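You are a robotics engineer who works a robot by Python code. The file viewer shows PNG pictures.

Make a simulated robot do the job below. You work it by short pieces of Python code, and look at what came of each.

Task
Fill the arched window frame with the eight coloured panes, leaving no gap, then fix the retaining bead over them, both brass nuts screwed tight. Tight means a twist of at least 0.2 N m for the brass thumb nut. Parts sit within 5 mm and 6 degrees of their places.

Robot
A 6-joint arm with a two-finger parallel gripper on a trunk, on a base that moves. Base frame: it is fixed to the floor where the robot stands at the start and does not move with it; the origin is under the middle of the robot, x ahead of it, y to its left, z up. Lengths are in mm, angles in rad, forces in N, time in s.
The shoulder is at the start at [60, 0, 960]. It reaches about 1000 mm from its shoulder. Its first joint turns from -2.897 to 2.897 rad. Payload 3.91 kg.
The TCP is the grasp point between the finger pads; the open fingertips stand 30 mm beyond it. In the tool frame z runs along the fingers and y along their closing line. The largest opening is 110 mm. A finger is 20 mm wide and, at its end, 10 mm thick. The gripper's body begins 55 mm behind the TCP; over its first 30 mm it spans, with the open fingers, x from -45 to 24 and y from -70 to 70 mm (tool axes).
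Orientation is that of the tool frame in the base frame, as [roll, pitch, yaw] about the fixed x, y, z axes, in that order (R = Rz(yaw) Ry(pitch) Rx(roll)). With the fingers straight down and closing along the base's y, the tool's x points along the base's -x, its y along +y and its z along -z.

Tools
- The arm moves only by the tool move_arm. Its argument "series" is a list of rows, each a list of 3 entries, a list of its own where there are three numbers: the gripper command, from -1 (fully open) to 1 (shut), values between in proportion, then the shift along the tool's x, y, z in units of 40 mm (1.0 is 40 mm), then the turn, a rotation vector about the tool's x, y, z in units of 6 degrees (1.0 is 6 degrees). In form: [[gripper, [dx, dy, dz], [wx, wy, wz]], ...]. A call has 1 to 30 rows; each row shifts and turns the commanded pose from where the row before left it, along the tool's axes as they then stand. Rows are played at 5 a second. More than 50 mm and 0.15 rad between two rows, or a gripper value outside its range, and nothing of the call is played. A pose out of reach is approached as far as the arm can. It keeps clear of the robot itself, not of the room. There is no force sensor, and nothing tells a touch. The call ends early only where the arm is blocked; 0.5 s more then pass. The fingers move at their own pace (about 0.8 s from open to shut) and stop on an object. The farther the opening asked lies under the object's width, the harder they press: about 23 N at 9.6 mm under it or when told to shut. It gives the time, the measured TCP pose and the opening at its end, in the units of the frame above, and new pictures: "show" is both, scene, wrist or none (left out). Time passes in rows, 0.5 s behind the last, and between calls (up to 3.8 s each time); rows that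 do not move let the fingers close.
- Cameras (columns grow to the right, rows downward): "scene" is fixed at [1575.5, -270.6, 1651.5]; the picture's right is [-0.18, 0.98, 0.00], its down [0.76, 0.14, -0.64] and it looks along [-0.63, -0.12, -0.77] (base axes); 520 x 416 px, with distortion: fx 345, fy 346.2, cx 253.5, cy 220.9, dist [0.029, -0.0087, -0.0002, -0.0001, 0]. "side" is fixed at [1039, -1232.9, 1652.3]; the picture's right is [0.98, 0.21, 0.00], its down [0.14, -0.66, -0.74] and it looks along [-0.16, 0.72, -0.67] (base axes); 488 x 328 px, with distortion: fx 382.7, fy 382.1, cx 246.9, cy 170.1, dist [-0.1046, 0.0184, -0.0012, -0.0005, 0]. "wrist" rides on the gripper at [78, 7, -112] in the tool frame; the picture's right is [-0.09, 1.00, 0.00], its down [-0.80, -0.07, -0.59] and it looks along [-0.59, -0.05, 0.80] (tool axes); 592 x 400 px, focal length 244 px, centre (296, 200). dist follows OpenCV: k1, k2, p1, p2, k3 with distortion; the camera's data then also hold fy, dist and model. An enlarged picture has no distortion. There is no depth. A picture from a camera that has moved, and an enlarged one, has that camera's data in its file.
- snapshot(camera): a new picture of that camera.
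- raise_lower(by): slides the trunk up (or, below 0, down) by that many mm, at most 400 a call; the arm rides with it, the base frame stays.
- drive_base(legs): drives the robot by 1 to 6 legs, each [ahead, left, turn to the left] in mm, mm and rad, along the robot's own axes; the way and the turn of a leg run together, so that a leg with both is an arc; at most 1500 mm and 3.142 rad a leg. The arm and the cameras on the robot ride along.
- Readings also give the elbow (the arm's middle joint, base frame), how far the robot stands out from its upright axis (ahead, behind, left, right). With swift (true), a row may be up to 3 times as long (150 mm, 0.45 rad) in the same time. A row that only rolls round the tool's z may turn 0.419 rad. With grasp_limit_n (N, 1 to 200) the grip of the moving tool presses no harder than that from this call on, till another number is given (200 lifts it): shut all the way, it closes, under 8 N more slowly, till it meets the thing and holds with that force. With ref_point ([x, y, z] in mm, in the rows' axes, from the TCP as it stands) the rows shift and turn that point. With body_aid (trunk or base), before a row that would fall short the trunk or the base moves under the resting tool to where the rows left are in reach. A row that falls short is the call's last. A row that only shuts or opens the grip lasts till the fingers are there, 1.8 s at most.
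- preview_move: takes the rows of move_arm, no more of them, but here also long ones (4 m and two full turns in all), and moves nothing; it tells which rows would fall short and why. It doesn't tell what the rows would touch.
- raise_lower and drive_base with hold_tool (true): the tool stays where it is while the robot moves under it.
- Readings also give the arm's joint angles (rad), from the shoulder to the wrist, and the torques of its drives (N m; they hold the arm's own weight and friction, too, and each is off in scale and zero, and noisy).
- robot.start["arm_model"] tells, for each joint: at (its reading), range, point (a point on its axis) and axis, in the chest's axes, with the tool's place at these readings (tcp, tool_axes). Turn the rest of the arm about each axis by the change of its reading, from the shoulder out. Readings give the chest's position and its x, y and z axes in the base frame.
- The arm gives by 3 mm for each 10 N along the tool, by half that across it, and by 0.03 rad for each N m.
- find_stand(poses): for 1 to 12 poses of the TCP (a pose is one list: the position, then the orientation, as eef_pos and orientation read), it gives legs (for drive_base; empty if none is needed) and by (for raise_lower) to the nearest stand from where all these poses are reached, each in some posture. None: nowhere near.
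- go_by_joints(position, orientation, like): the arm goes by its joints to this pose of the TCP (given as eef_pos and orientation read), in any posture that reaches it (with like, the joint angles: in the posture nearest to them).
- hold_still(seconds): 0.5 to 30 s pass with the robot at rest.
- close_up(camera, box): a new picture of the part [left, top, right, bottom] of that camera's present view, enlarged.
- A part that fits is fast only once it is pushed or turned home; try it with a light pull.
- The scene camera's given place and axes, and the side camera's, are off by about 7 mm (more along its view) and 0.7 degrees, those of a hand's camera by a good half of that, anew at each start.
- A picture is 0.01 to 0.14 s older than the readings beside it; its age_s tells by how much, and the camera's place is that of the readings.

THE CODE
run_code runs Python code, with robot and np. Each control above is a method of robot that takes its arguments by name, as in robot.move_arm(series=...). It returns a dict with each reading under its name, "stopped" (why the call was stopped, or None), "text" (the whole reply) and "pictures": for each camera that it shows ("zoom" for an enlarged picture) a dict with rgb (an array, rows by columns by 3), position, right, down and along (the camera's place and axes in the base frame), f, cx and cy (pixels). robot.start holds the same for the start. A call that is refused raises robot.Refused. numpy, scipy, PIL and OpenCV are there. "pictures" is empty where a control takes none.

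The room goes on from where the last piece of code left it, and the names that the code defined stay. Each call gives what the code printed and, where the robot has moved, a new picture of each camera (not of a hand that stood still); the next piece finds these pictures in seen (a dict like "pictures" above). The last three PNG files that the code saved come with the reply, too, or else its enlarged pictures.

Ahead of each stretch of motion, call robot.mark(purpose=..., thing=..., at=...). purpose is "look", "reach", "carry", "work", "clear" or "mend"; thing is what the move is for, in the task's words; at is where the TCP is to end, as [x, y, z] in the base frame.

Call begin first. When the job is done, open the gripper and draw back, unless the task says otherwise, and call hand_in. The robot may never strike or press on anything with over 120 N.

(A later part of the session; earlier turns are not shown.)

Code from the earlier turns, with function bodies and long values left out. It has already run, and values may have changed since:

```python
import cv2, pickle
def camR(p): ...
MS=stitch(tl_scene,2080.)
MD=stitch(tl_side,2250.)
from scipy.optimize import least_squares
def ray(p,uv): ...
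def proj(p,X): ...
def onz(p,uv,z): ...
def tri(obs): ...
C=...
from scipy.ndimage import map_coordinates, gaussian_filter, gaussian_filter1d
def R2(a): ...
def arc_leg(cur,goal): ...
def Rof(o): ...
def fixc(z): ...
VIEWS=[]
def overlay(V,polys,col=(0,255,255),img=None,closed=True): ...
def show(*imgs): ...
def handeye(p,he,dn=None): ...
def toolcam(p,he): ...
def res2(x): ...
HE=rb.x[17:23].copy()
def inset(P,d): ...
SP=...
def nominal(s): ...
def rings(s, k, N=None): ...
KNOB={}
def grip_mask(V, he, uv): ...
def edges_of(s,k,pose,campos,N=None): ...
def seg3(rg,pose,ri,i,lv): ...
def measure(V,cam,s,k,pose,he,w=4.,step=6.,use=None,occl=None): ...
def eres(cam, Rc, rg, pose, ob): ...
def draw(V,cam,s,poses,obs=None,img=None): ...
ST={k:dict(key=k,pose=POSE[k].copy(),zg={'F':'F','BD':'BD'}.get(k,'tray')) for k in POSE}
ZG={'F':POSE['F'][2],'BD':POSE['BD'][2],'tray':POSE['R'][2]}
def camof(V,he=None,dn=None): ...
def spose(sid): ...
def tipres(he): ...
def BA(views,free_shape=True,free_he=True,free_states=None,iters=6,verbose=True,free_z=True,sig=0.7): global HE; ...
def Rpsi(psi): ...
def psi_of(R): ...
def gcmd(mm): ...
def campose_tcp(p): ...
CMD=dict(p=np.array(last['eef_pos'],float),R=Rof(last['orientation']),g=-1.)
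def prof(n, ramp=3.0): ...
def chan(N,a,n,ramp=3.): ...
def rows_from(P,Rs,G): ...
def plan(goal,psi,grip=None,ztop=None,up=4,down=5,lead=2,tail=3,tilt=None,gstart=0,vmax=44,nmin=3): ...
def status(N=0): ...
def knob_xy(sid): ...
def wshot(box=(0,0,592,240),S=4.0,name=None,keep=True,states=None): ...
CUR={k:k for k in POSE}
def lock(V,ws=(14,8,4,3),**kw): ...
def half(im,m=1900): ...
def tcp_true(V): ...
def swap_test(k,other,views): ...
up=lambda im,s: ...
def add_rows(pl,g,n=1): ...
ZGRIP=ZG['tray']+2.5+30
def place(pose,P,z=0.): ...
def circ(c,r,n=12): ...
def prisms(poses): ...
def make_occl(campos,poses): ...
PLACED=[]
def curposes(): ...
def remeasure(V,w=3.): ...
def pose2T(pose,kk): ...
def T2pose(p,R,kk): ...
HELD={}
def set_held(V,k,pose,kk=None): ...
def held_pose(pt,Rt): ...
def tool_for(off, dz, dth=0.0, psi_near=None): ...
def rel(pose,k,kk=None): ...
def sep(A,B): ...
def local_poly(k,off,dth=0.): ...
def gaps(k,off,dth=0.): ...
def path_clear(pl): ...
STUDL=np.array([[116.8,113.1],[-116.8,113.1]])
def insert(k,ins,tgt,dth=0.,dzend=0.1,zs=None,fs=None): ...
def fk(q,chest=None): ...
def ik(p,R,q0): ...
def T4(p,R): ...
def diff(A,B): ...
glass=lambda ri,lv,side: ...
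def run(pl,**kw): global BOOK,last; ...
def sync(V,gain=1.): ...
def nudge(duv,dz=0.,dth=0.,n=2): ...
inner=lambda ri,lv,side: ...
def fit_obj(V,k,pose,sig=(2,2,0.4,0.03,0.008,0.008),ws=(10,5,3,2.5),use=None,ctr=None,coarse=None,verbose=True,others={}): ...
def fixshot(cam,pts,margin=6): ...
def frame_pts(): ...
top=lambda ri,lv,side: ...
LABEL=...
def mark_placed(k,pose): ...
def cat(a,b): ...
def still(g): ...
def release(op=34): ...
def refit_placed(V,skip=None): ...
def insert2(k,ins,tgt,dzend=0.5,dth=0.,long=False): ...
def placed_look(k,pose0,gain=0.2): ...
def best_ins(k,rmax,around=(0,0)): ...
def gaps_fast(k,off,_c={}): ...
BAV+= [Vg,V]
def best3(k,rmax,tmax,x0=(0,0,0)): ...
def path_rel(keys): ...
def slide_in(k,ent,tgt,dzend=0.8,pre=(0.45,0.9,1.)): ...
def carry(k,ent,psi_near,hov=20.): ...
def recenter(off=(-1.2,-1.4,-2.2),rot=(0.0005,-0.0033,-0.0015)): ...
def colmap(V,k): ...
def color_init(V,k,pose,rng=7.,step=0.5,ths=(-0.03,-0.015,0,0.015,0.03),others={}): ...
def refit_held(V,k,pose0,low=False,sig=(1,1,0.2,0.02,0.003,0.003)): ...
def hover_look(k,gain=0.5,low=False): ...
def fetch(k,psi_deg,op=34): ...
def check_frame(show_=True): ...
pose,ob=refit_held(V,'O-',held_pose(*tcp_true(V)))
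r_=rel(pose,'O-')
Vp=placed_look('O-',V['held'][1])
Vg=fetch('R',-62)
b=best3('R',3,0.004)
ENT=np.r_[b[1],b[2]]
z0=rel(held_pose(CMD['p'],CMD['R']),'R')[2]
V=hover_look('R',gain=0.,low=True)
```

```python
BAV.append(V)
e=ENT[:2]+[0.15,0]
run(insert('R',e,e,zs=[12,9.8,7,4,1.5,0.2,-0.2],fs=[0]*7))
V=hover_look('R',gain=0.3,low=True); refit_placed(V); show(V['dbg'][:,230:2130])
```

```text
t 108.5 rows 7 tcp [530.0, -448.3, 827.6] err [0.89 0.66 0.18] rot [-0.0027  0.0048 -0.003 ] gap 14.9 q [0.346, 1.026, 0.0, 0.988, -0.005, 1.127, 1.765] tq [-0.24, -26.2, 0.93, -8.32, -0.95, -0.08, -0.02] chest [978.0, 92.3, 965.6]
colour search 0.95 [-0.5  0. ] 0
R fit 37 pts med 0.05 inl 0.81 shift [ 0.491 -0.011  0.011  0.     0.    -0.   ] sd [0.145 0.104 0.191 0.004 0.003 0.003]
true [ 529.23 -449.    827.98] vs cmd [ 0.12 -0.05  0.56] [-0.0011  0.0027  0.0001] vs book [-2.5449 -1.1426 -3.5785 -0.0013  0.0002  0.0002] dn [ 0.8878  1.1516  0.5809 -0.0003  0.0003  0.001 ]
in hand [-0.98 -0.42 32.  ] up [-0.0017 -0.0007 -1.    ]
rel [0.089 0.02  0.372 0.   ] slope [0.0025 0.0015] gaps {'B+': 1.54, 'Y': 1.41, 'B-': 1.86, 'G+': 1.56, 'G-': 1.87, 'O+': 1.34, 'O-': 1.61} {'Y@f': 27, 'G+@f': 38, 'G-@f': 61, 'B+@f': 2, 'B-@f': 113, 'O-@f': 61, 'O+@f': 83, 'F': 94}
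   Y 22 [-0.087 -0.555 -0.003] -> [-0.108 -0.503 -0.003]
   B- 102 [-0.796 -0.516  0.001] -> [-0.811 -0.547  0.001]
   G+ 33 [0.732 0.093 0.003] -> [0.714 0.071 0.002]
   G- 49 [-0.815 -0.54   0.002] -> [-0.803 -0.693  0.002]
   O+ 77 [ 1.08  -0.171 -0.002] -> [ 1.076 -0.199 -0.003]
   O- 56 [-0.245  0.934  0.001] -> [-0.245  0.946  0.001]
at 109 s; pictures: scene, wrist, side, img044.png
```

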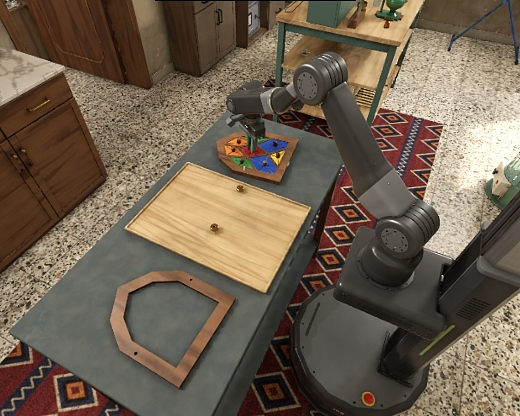

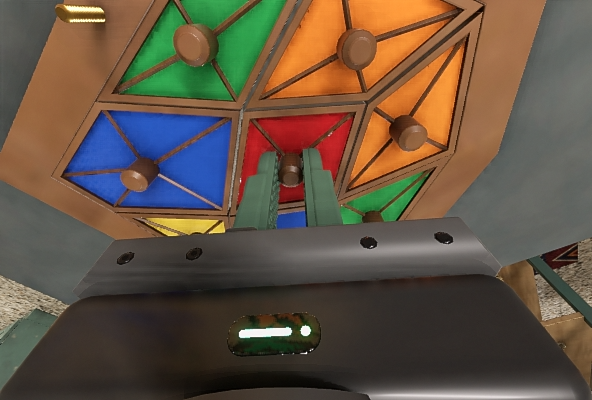

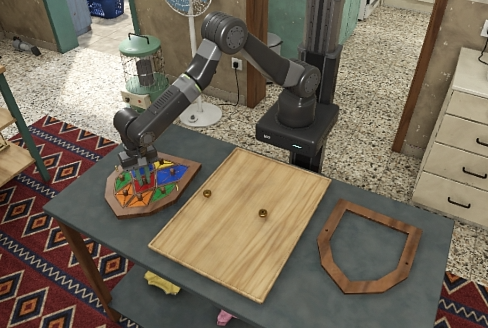

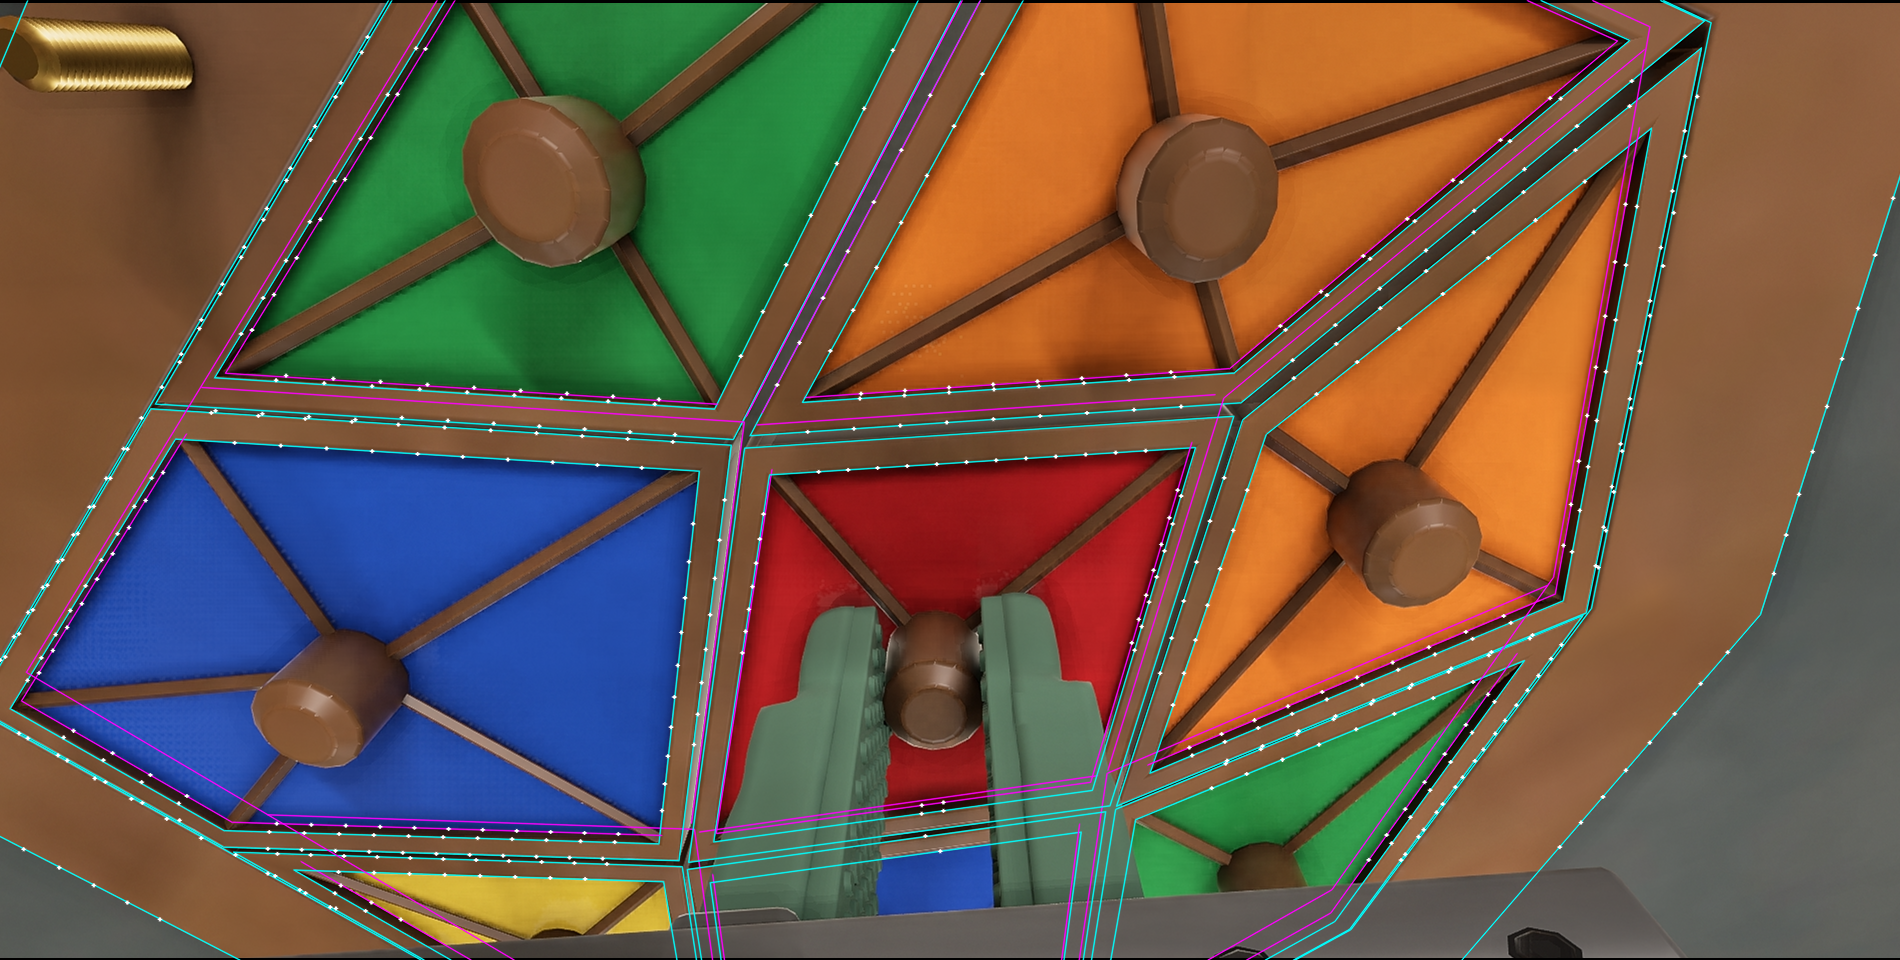

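```python
BAV.append(V); mark_placed('R',V['held'][1])
ro,ri_=[r_[0].astype(np.float32) for r_ in rings(SP,'BD')]; mo,mi=cv2.moments(ro),cv2.moments(ri_)
print('bead area',mo['m00']-mi['m00'],'com v',(mo['m01']-mi['m01'])/(mo['m00']-mi['m00']),ro[0],ri_[0])
VG=[x for x in VIEWS if x['name']=='grip G-'][0]
c=camof(VG); A=place(spose('BD'),ro[[5,6]])
for uvt,uvb in (((1178,399),(1156,384)),((1198,121),(1168,126))):
    t_=onz(c,np.array(uvt)*2368/1300,ZG['BD']); o,d=ray(c,np.array(uvb)*2368/1300); s=(t_[:2]-o[:2])@d[:2]/(d[:2]@d[:2]); print('bead thickness',ZG['BD']-(o+s*d)[2])
KNOB['BD']=np.array([(ro[0,0]+ri_[0,0])/2,111.5]); LABEL['BD']='retaining bead'
release()
recenter((-1.0,-2.2,-2.0),rot=(0.0005,-0.003,-0.001))
ZT=ZG['F']-17.9
pB=spose('BD'); g=np.r_[place(pB,KNOB['BD'])[0,:2],ZT+3.0+30]; psiB=pB[3]+np.pi/2-2*np.pi; print(g,np.degrees(psiB))
pl=plan(g,psiB,gcmd(50),ztop=ZGRIP+55,up=4,down=7,lead=2,tail=4,gstart=4)
print(len(pl['P']),robot.preview_move(series=rows_from(pl['P'],pl['Rs'],pl['G'])[:30])['text'])
robot.mark(purpose='reach',thing='retaining bead',at=g.tolist()); run(pl)
V=wshot((0,0,592,240),4,'pregrip BD',states=['BD']); lock(V); sync(V,0.)
print('tips over table',tcp_true(V)[0][2]-30-ZT)
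show(draw(V,camof(V),SP,{'BD':spose('BD')},V['ob'])[:,230:2130])
```

```text
bead area 28430.97227578424 com v 100.82979637242707 [129.63504  -27.704823] [97.0524     4.8778267]
bead thickness 9.679126937052047
bead thickness 7.631058236135459
t 109.3 rows 1 tcp [530.2, -448.3, 827.4] err [ 1.05  0.67 -0.19] rot [-0.0005 -0.0069 -0.001 ] gap 34.0 q [0.347, 1.03, 0.0, 0.981, 0.002, 1.138, 1.759] tq [-0.45, -25.13, 0.83, -8.33, -0.8, -0.04, 0.0] chest [978.1, 92.4, 965.6]
[1121.46827169 -518.46642457  810.71148397] -108.43490082872977
24 every row is in reach
t 114.7 rows 24 tcp [1120.9, -518.5, 809.8] err [-0.57 -0.03 -0.91] rot [-0.0027  0.0013 -0.001 ] gap 50.0 q [-0.674, 0.915, 0.0, 1.288, 0.003, 0.937, 0.71] tq [-0.4, -18.99, 0.83, -5.48, -0.4, -0.17, 0.0] chest [980.8, 92.9, 965.3]
true [1121.81 -517.65  809.5 ] vs cmd [ 0.35  0.82 -1.21] [-0.0036  0.0017  0.0014] vs book [-0.6626 -1.9628 -1.4755 -0.0031 -0.0013  0.0004] dn [-0.2739  0.0582 -0.4143 -0.0003 -0.0001  0.0009]
tips over table 1.7865025044656022
at 115 s; pictures: scene, wrist, side, img045.png
```

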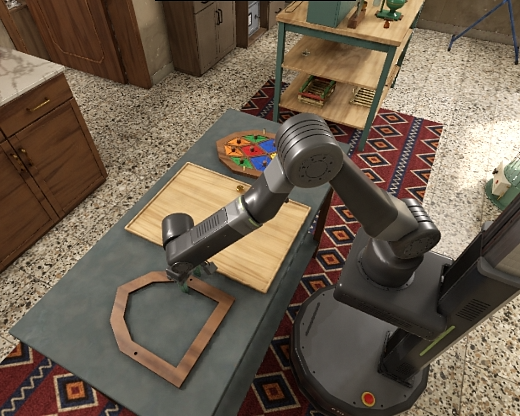

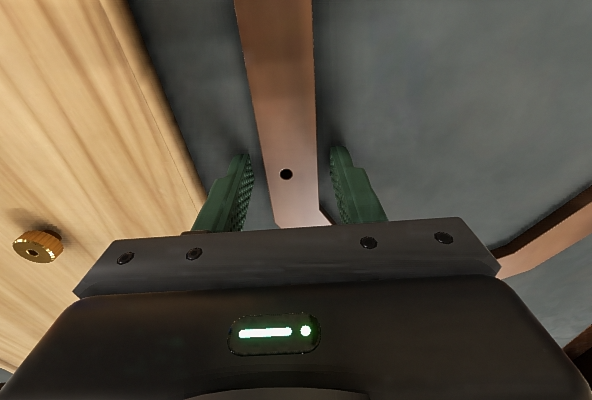

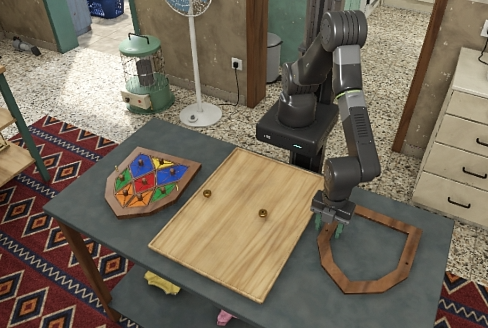

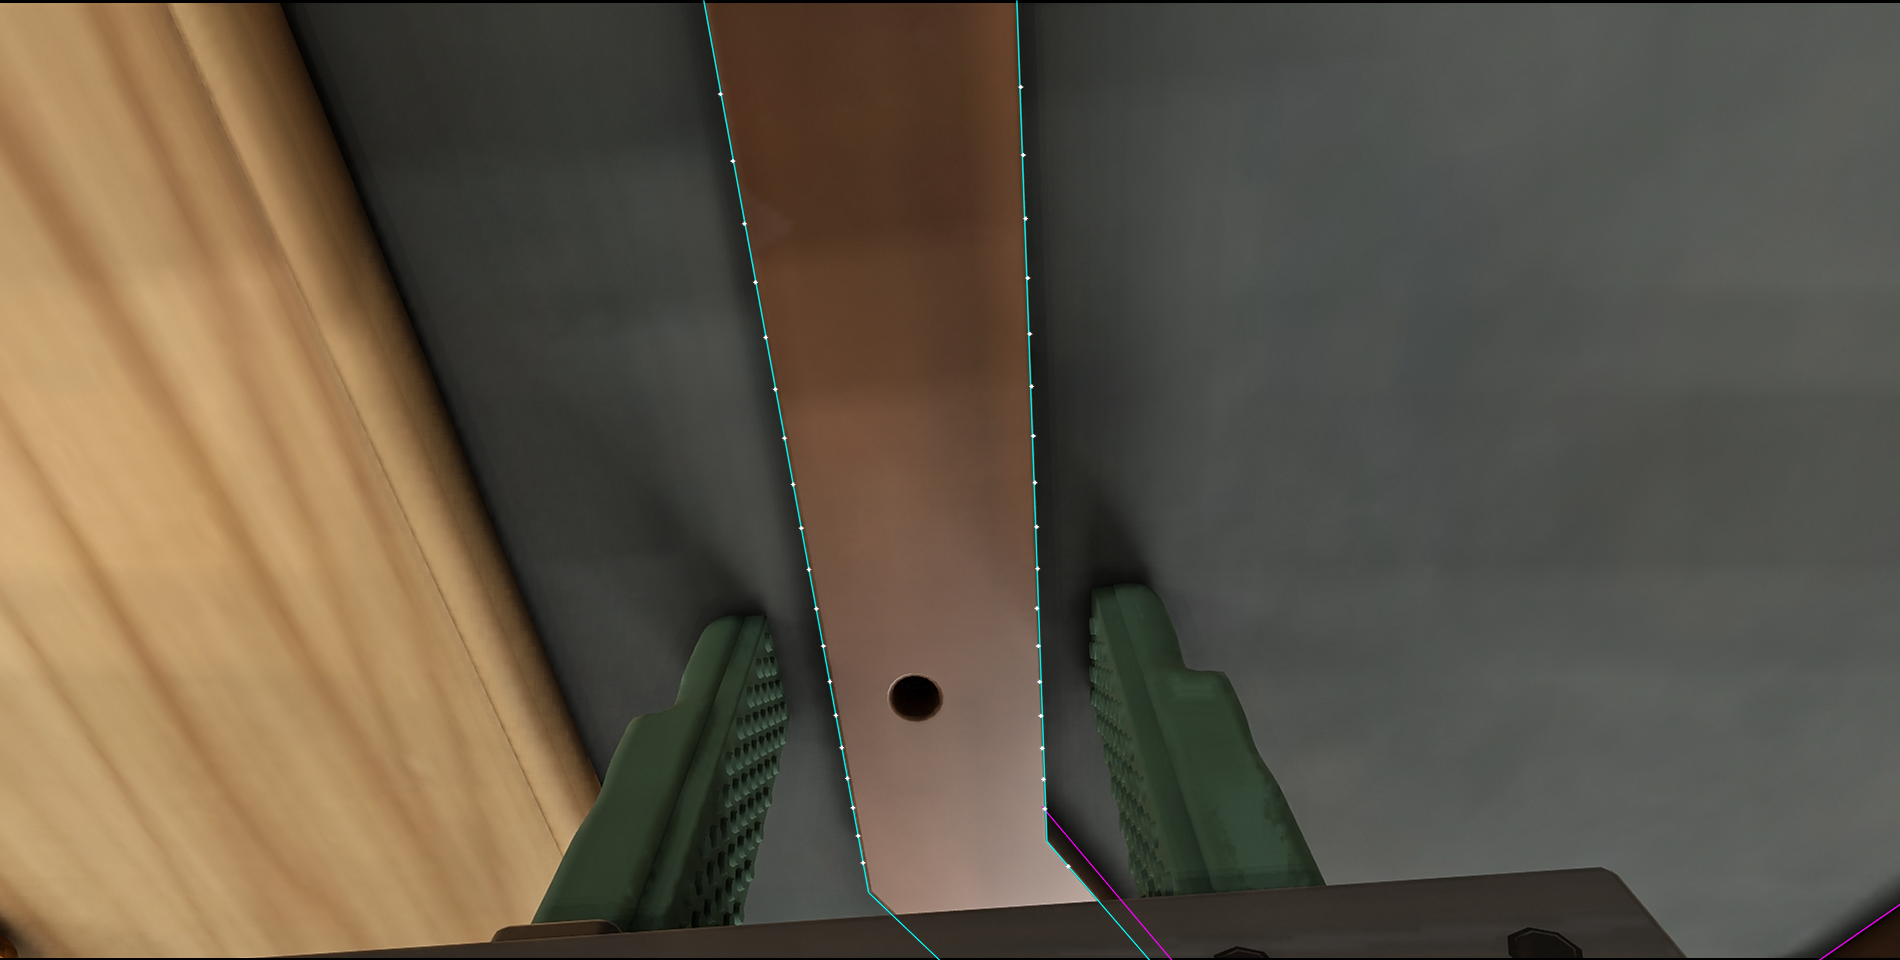

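```python
Vpre=V
run(still(1.))
V=wshot((0,0,592,240),4,'grip BD',states=['BD']); lock(V); sync(V,0.)
def ring_fit(V,cam,uv0,z,r0,w=6,n=48,sel=None):
    # centre and radius of a circle at height z, from edge points round uv0
    img=V['rgb'].astype(np.float32); c0=onz(cam,uv0,z); x=np.r_[c0[:2],r0]
    for ww in (w,3):
        pts=[]
        for a in np.arange(n)*2*np.pi/n:
            d=np.array([np.cos(a),np.sin(a)]); U=proj(cam,[np.r_[x[:2]+x[2]*d,z],np.r_[x[:2]+(x[2]+1)*d,z]]); nn=(U[1]-U[0]); nn/=np.linalg.norm(nn); o=np.arange(-ww-3,ww+3.01,0.5)
            if sel is not None and not sel(U[0]): continue
            G=(U[0]+o[:,None]*nn).astype(np.float32)[None]; pr=cv2.remap(img,G[...,0],G[...,1],cv2.INTER_LINEAR)[0]
            D=np.linalg.norm(gaussian_filter1d(pr,1.6,axis=0,order=1),axis=1)*(np.abs(o)<=ww)*np.exp(-o**2/(2*(1.5*ww)**2)); pts.append(onz(cam,U[0]+o[D.argmax()]*nn,z)[:2])
        pts=np.array(pts); r_=least_squares(lambda y:np.linalg.norm(pts-y[:2],axis=1)-y[2],x,loss='cauchy',f_scale=0.1); x=r_.x
    return x,np.median(np.abs(r_.fun))
for V_ in (Vpre,V):
    c=camof(V_); pB=spose('BD'); x,e=ring_fit(V_,c,proj(c,place(pB,STUDL[0]))[0],pB[2],4.0,w=8); print('hole',(R2(-pB[3])@(x[:2]-pB[:2])).round(2),'r',x[2].round(2),e.round(3))
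show(draw(V,camof(V),SP,{'BD':spose('BD')},V['ob'])[:,230:2130],up(V['rgb'][560:820,980:1340],4))
```

```text
t 115.8 rows 1 tcp [1120.0, -516.5, 809.9] err [-1.47  1.97 -0.81] rot [-0.0004  0.0018 -0.001 ] gap 33.0 q [-0.674, 0.915, 0.0, 1.288, 0.003, 0.941, 0.709] tq [-0.36, -18.83, 0.77, -6.75, -0.36, -0.71, -0.04] chest [980.7, 93.2, 965.3]
true [1122.33 -517.21  809.64] vs cmd [ 0.86  1.26 -1.08] [-0.0007  0.0015  0.0019] vs book [-0.1469 -1.5251 -1.338  -0.0002 -0.0015  0.0009] dn [ 0.6766 -0.4135 -0.8552 -0.0011 -0.0017  0.0002]
hole [116.69 112.67] r 4.19 0.023
hole [116.8  111.86] r 4.18 0.006
at 116 s; pictures: scene, wrist, side, img046.png, img047.png
```

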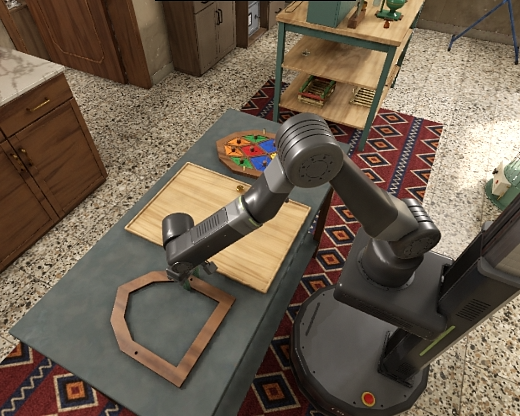

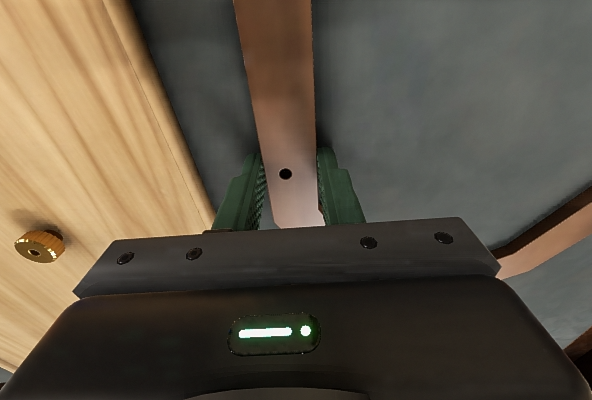

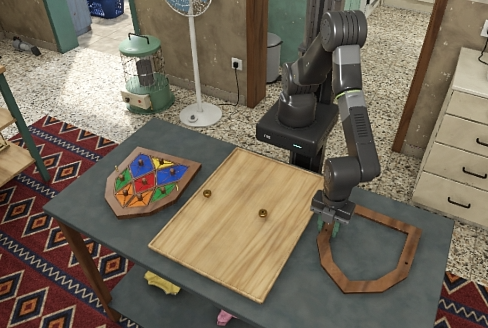

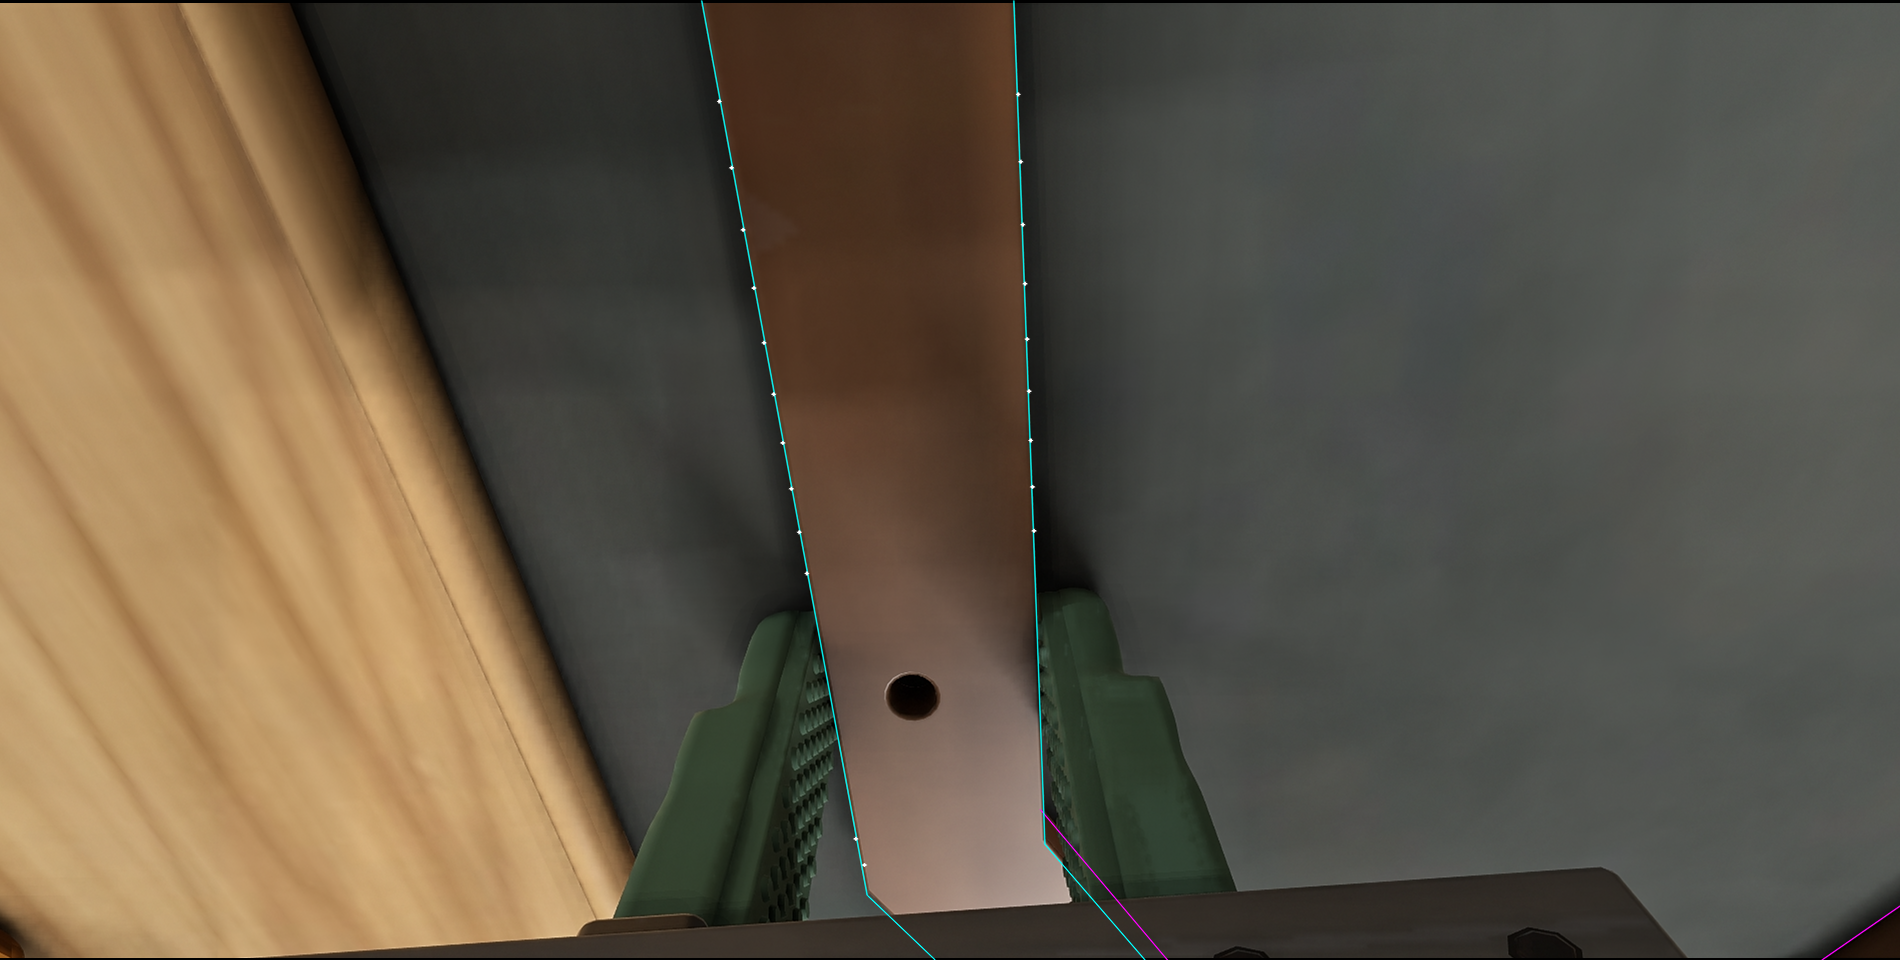

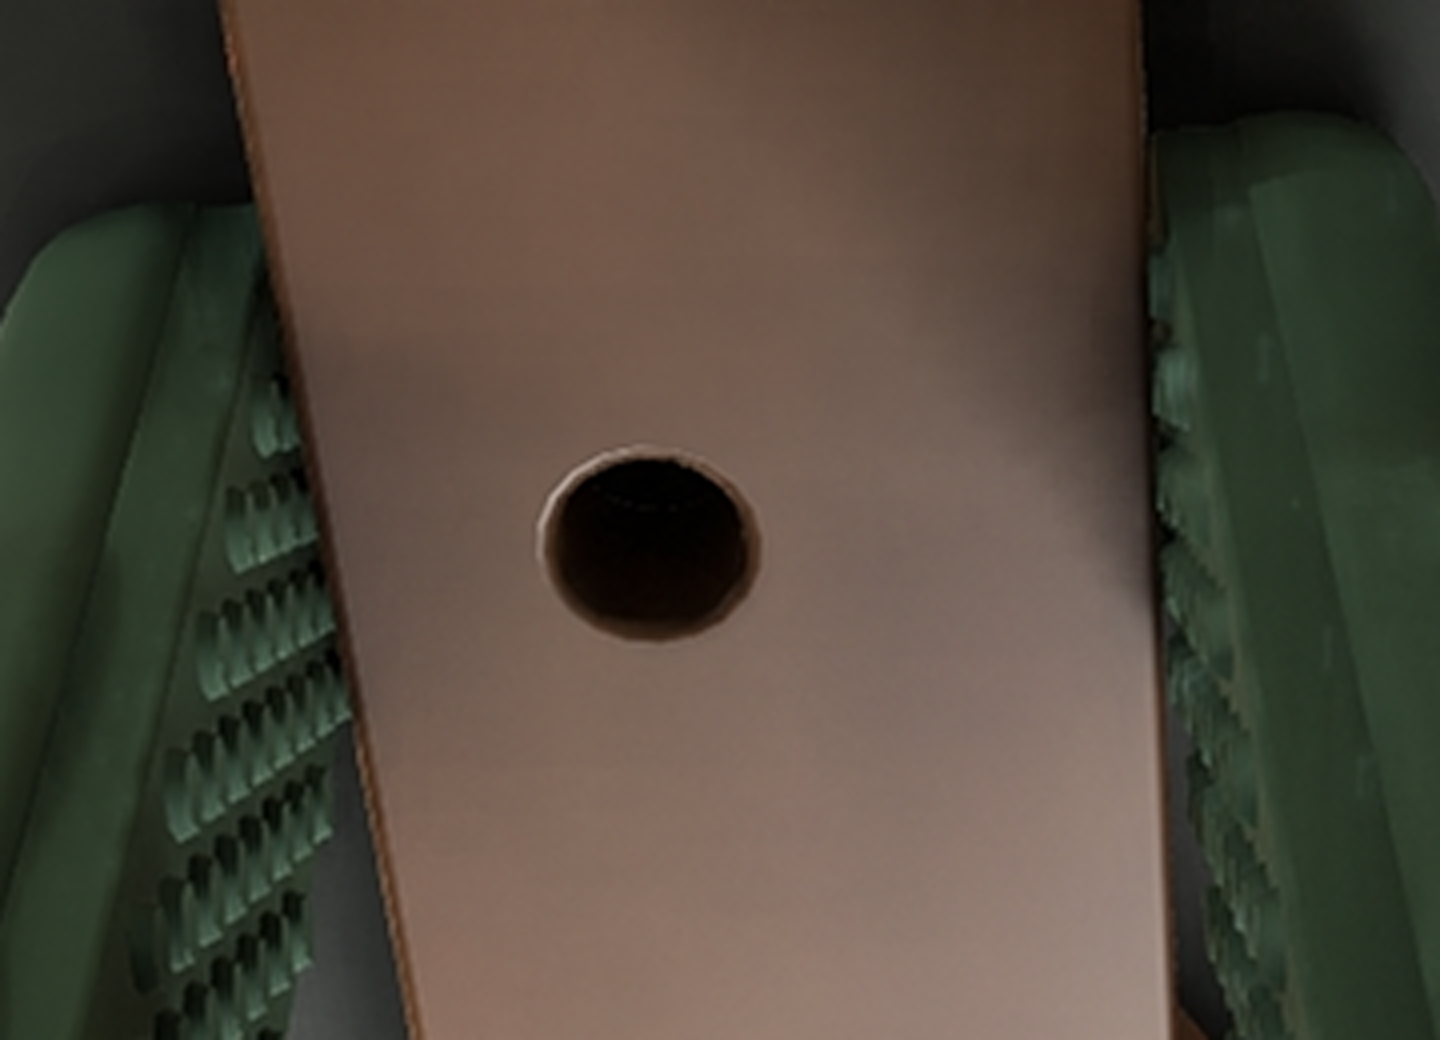

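```python
byname=lambda n:[x for x in VIEWS if x['name']==n]
ob_=[(camof(byname('hover B-')[0]),(1685,537)),(camof(byname('hover B-')[1]),(1754,614)),(camof(byname('hover G-')[0]),(878,313)),(camof(byname('hover G-')[1]),(998,440)),(camof(byname('hover R')[0]),(352,57))]
X,e=tri(ob_); pF=spose('F'); print('stud -',(R2(-pF[3])@(X[:2]-pF[:2])).round(2),round(X[2]-pF[2],2),np.round(e,2))
for U,uvs in ((MS,[c_[0] for c_ in C['BH']]),(MD,[c_[1] for c_ in C['BH']])):
    pB=spose('BD')
    for uv in uvs: x,e=ring_fit(U,camof(U),uv,pB[2],4.0,w=3,n=32); print('hole',(R2(-pB[3])@(x[:2]-pB[:2])).round(2),x[2].round(2))
STUDL=np.array([[116.7,112.9],[-116.7,112.9]]); KNOB['BD']=STUDL[0].copy()
c=camof(V); pB=spose('BD'); x,e=ring_fit(V,c,proj(c,place(pB,STUDL[0]))[0],pB[2],4.0,w=8)
pose=pB.copy(); pose[:2]=x[:2]-R2(pB[3])@STUDL[0]; set_held(V,'BD',pose)
recenter((-1.6,-1.1,-3.8),rot=(0.0,-0.003,-0.001))
pt,psi,tl=tool_for((0,0),52.)
pl=plan(pt,psi,ztop=pt[2]+22,tilt=tl,up=6,down=5,lead=4,tail=2,vmax=40); print(pt,np.degrees(psi),tl,len(pl['P']))
for i in range(0,len(pl['P']),2): print(pl['P'][i].round(0),end=' ')
pv=robot.preview_move(series=rows_from(pl['P'],pl['Rs'],pl['G'])[:30])['text']; print(pv); assert 'every row' in pv
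robot.mark(purpose='carry',thing='retaining bead',at=tool_for((0,0),10.)[0].tolist()); run(pl)
V=wshot((0,0,592,240),4,'hover BD',states=[s for a,s in CUR.items() if a!='BD'])
US=fixshot('scene',np.vstack([frame_pts(),frame_pts()+[0,0,40]])); UD=fixshot('side',np.vstack([frame_pts(),frame_pts()+[0,0,40]]))
hp=held_pose(*tcp_true(V))
show(draw(V,camof(V),SP,{'BD':hp,'F':spose('F')})[:,230:2130],up(draw(US,camof(US),SP,{'BD':hp}),2),up(draw(UD,camof(UD),SP,{'BD':hp}),2))
```

```text
stud - [-116.91  112.85] 23.14 [0.11 0.21 0.26 0.04 0.2 ]
hole [117.   112.84] 3.86
hole [-116.85  112.87] 3.97
hole [116.86 112.78] 3.75
hole [-116.92  112.54] 3.87
in hand [-1.79 -3.86 22.06] up [-0.0011 -0.0012 -1.    ]
[ 419.87334253 -415.79499648  869.66932068] -99.50674542123296 [-0.00090307  0.00133845 -0.00000065] 27
[1121. -517.  811.] [1121. -517.  849.] [1118. -516.  888.] [1062. -508.  892.] [ 985. -497.  892.] [ 907. -486.  892.] [ 829. -475.  892.] [ 751. -463.  892.] [ 673. -452.  892.] [ 595. -441.  892.] [ 517. -430.  892.] [ 443. -419.  891.] [ 420. -416.  876.] [ 420. -416.  870.] every row is in reach
t 121.7 rows 27 tcp [418.3, -415.4, 871.1] err [-1.57  0.39  1.43] rot [0.0023 0.0011 0.0011] gap 33.0 q [0.501, 1.11, 0.0, 0.681, -0.003, 1.353, -0.62] tq [0.0, -27.86, 0.93, -9.95, -0.82, 0.23, -0.07] chest [978.4, 92.8, 965.4]
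at 122 s; pictures: scene, wrist, side, img048.png, img049.png, img050.png
```

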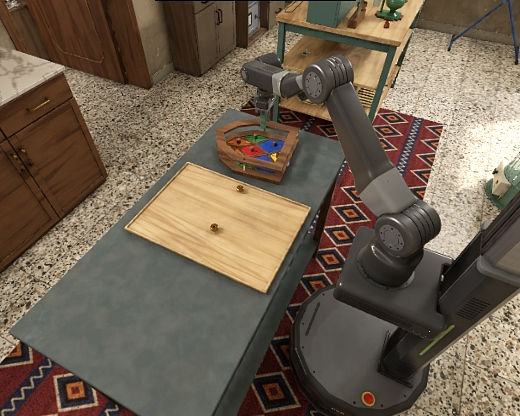

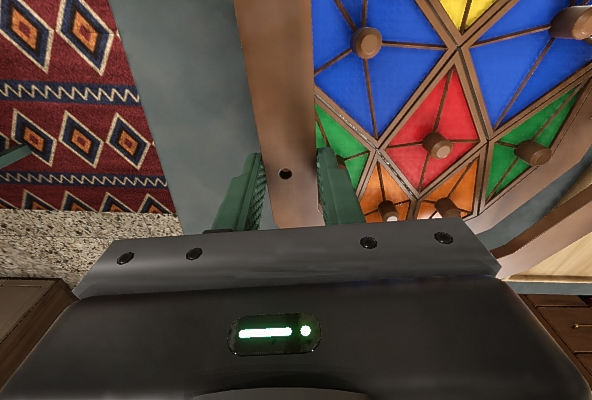

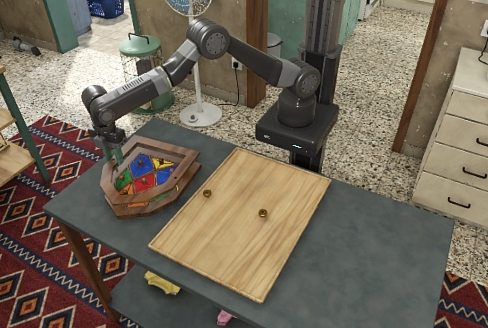

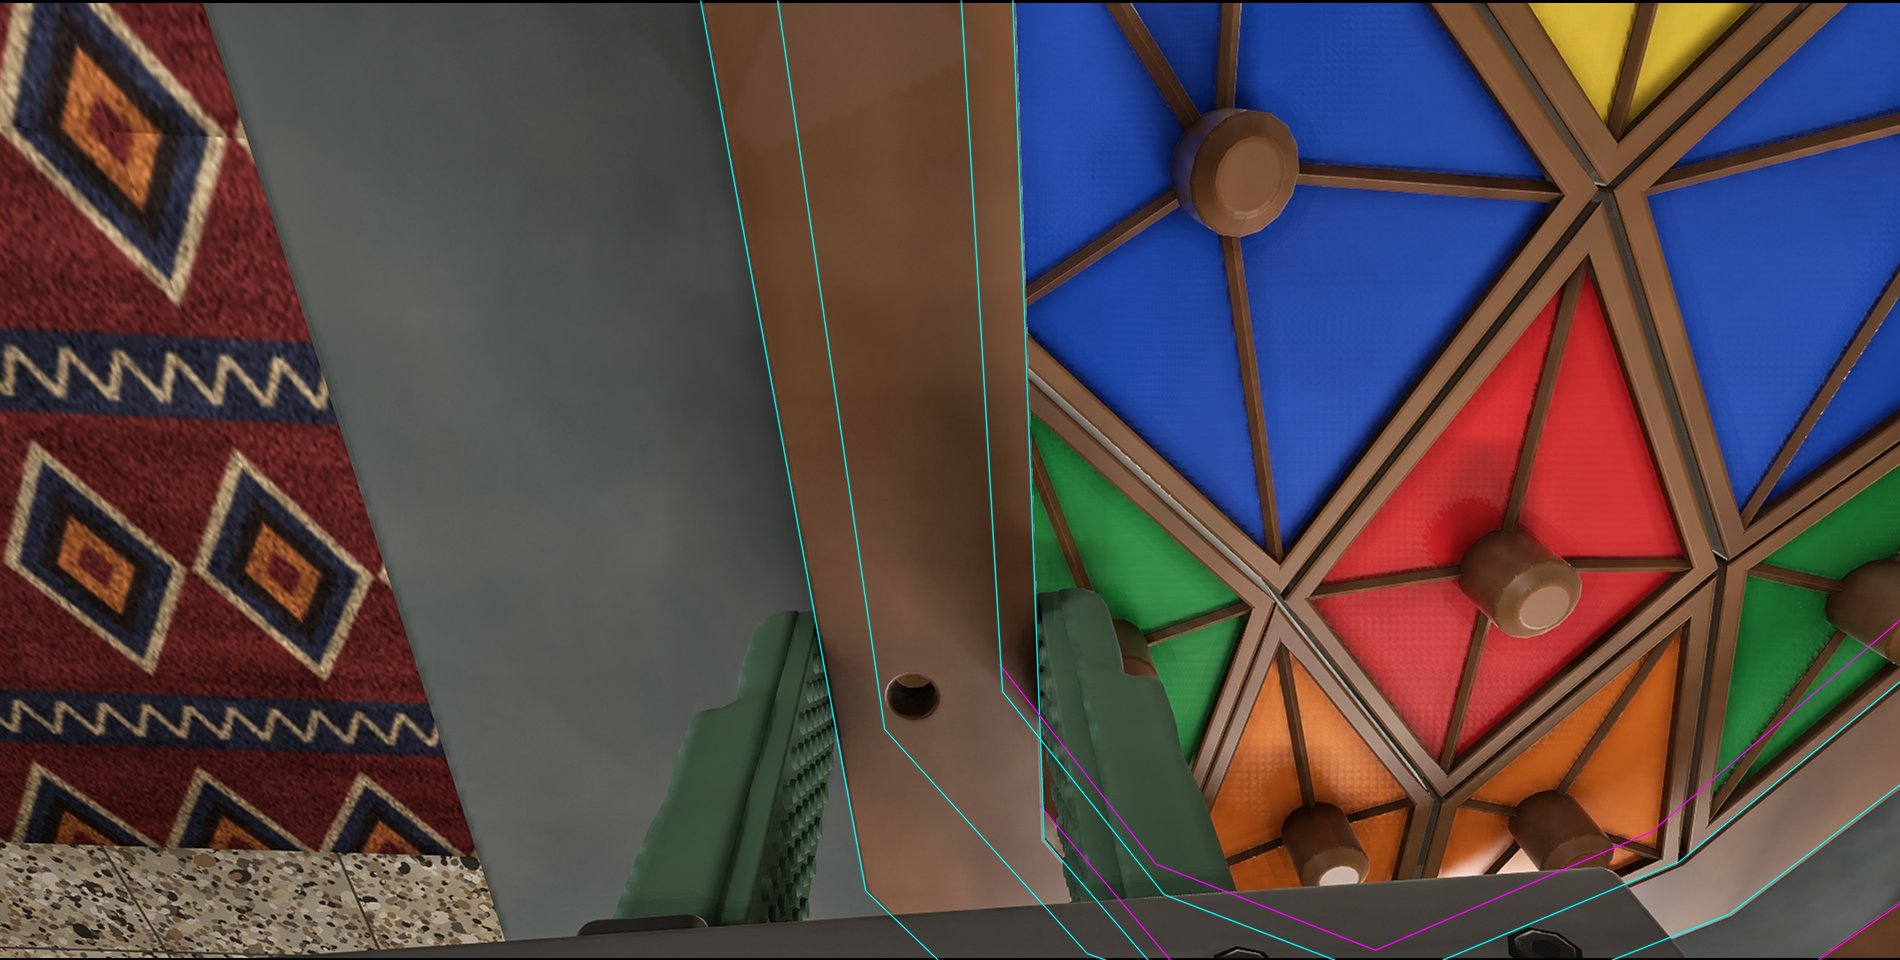

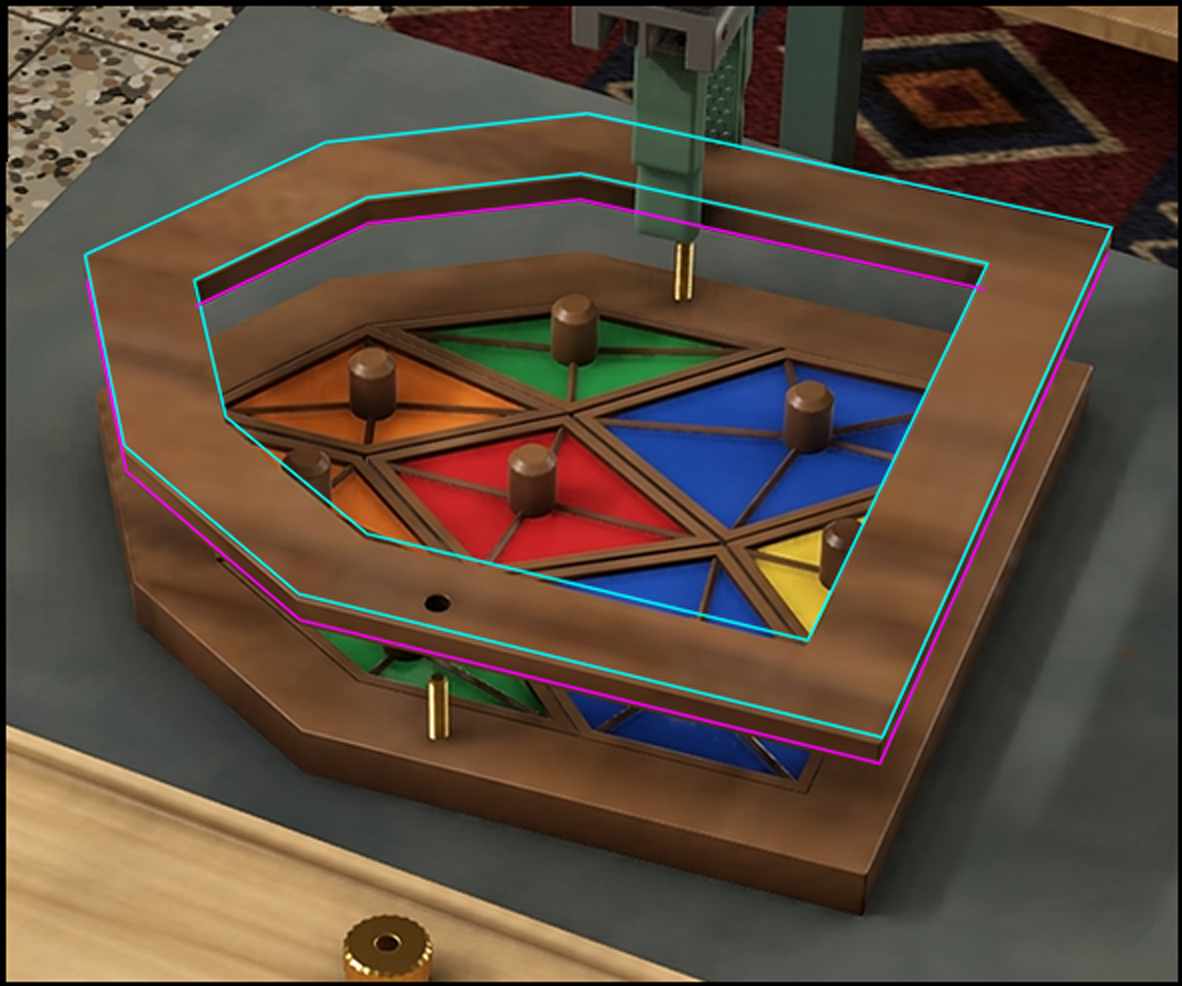

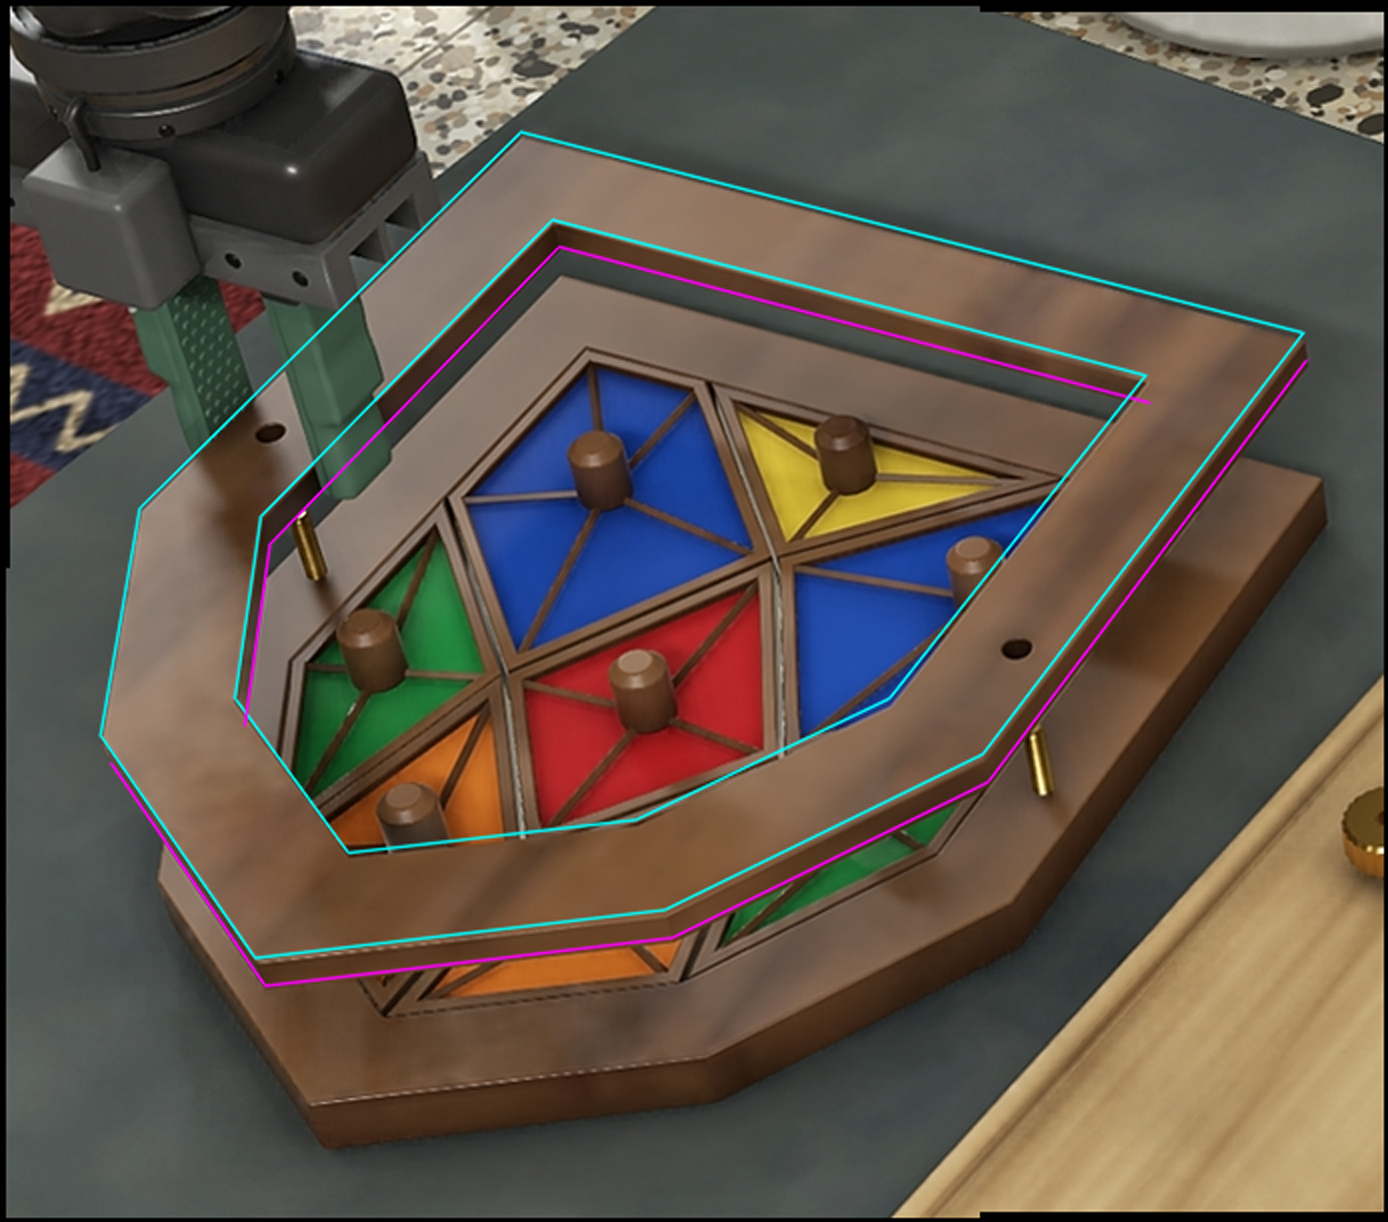

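```python
_mo=make_occl
def make_occl(campos,poses):
    base=_mo(campos,{k:v for k,v in poses.items() if k!='BD'})
    if 'BD' not in poses: return base
    p=poses['BD']; O,I=[place(p,r_[0])[:,:2].astype(np.float32) for r_ in rings(SP,'BD')]
    def occl(X,k):
        if base(X,k): return True
        if k=='BD' or p[2]<X[2]+1: return False
        d=(campos[:2]-X[:2])/(campos[2]-X[2])
        for z in (max(p[2]-10,X[2]),p[2]):
            q=X[:2]+d*(z-X[2]); q=(float(q[0]),float(q[1]))
            if cv2.pointPolygonTest(O,q,True)>-2.5 and cv2.pointPolygonTest(I,q,True)<2.5: return True
        return False
    return occl
def bead_fit(V,US,UD,pose0,verbose=True):
    rg=rings(SP,'BD'); kk=STUDL[0]; mk=lambda x: np.r_[x[:2]-R2(x[3])@kk,x[2:6],kk]
    x=np.r_[place(pose0,kk)[0],pose0[3],pose0[4:6] if len(pose0)>4 else [0,0]]; x0=x.copy(); views=[u for u in (V,US,UD) if u is not None]
    for w in (5,3,2):
        D=[]
        for U in views:
            c=camof(U); ob=measure(U,c,SP,'BD',mk(x),HE,w=w*(1.5 if U is V else 1),step=5.,use=lambda ri,lv,side: lv==0); H=[]
            for i in (0,1):
                if (U is V and i==1) or (U is US and i==0): continue
                X=place(mk(x),STUDL[i])[0]; y,e=ring_fit(U,c,proj(c,X)[0],X[2],4.1 if U is V else 3.9,w=8 if U is V else 3,n=32); H.append((i,proj(c,np.r_[y[:2],X[2]])[0]))
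            D.append((c,camR(c),ob,H))
        def f(y):
            p=mk(y); out=[(y-x0)/[3,3,3,.03,.03,.03]]
            for c,Rc,ob,H in D:
                r_=eres(c,Rc,rg,p,ob); out.append(np.sign(r_)*np.sqrt(np.log1p(r_**2))*np.sqrt(ob[:,5]*0.3))
                for i,uv in H: out.append((proj(c,place(p,STUDL[i]))[0]-uv)/0.7)
            return np.concatenate(out)
        x=least_squares(f,x,x_scale=[1,1,1,.005,.005,.005]).x
    p=mk(x); pF=spose('F')
    if verbose:
        for c,Rc,ob,H in D: print('  med',np.median(np.abs(eres(c,Rc,rg,p,ob))).round(2),[(proj(c,place(p,STUDL[i]))[0]-uv).round(2) for i,uv in H])
        for i in (0,1): X=place(p,STUDL[i])[0]; print('hole',i,'off stud',(R2(-pF[3])@(X[:2]-pF[:2])-STUDL[i]).round(2),'top over frame',round(X[2]-pF[2],2))
        print('slope',p[4:6].round(4))
    return p
def relock_fixed(U,extra):
    U['states']=[s for a,s in CUR.items() if a!='BD' and a in PLACED+['F']]; d0=U['dn'].copy(); cam=camof(U); oc=make_occl(cam['position'],dict(curposes(),**extra))
    D=[(ST[s]['key'],spose(s),measure(U,cam,SP,ST[s]['key'],spose(s),HE,w=2.5,occl=oc,use=(lambda ri,lv,side: ri==0 and lv==0) if s=='F' else inner)) for s in U['states']]
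    def f(y):
        c=dict(cam); c['cx']=cam['cx']+y[0]; c['cy']=cam['cy']+y[1]; return np.concatenate([eres(c,camR(cam),rings(SP,k),p,o)*o[:,5] for k,p,o in D if len(o)])
    y=least_squares(f,[0,0],loss='cauchy',f_scale=0.5).x; U['cx']+=y[0]; U['cy']+=y[1]; print(U['name'],'px shift',y.round(2))
STUDL=np.array([[116.9,112.85],[-116.9,112.85]]); KNOB['BD']=STUDL[0].copy(); HELD['kk']=KNOB['BD']
def bead_look(V,US,UD):
    hp=held_pose(*tcp_true(V)); V['extra']={'BD':hp}; V['states']=[CUR[j] for j in PLACED]; lock(V); hp=held_pose(*tcp_true(V))
    for U in (US,UD): relock_fixed(U,{'BD':hp})
    print('wrist only:'); bead_fit(V,None,None,hp); print('fixed only:'); bead_fit(None,US,UD,hp); print('all:'); p=bead_fit(V,US,UD,hp)
    sync(V,0.); set_held(V,'BD',p); return p
p=bead_look(V,US,UD)
show(draw(V,camof(V),SP,dict(curposes(),BD=p),V['ob'])[:,460:2360])
```

```text
scene px shift [0.36 0.21]
side px shift [-0.09  0.14]
wrist only:
  med 0.32 [array([-0.29,  0.04])]
hole 0 off stud [ 0.2 -0. ] top over frame 54.29
hole 1 off stud [ 0.2  -0.94] top over frame 52.05
slope [0.0096 0.001 ]
fixed only:
  med 0.14 [array([0.31, 0.15])]
  med 0.29 [array([-0.24,  0.19]), array([0.29, 0.12])]
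hole 0 off stud [0.33 0.31] top over frame 53.22
hole 1 off stud [ 0.33 -0.01] top over frame 51.72
slope [0.0064 0.0002]
all:
  med 1.03 [array([-0.23, -0.2 ])]
  med 0.21 [array([0.33, 0.19])]
  med 0.29 [array([-0.52,  0.41]), array([0.44, 0.08])]
hole 0 off stud [0.26 0.51] top over frame 53.34
hole 1 off stud [ 0.26 -0.1 ] top over frame 51.82
slope [0.0065 0.0009]
true [ 419.38 -416.1   871.27] vs cmd [-0.49 -0.3   1.6 ] [0.0018 0.0025 0.0027] vs book [-2.1799 -0.7038 -4.2985  0.0018 -0.0005  0.0017] dn [ 0.3453 -0.4213 -0.4417  0.0012  0.001   0.    ]
in hand [-1.88 -3.83 22.34] up [ 0.0011  0.0025 -1.    ]
at 122 s; pictures: img051.png
```

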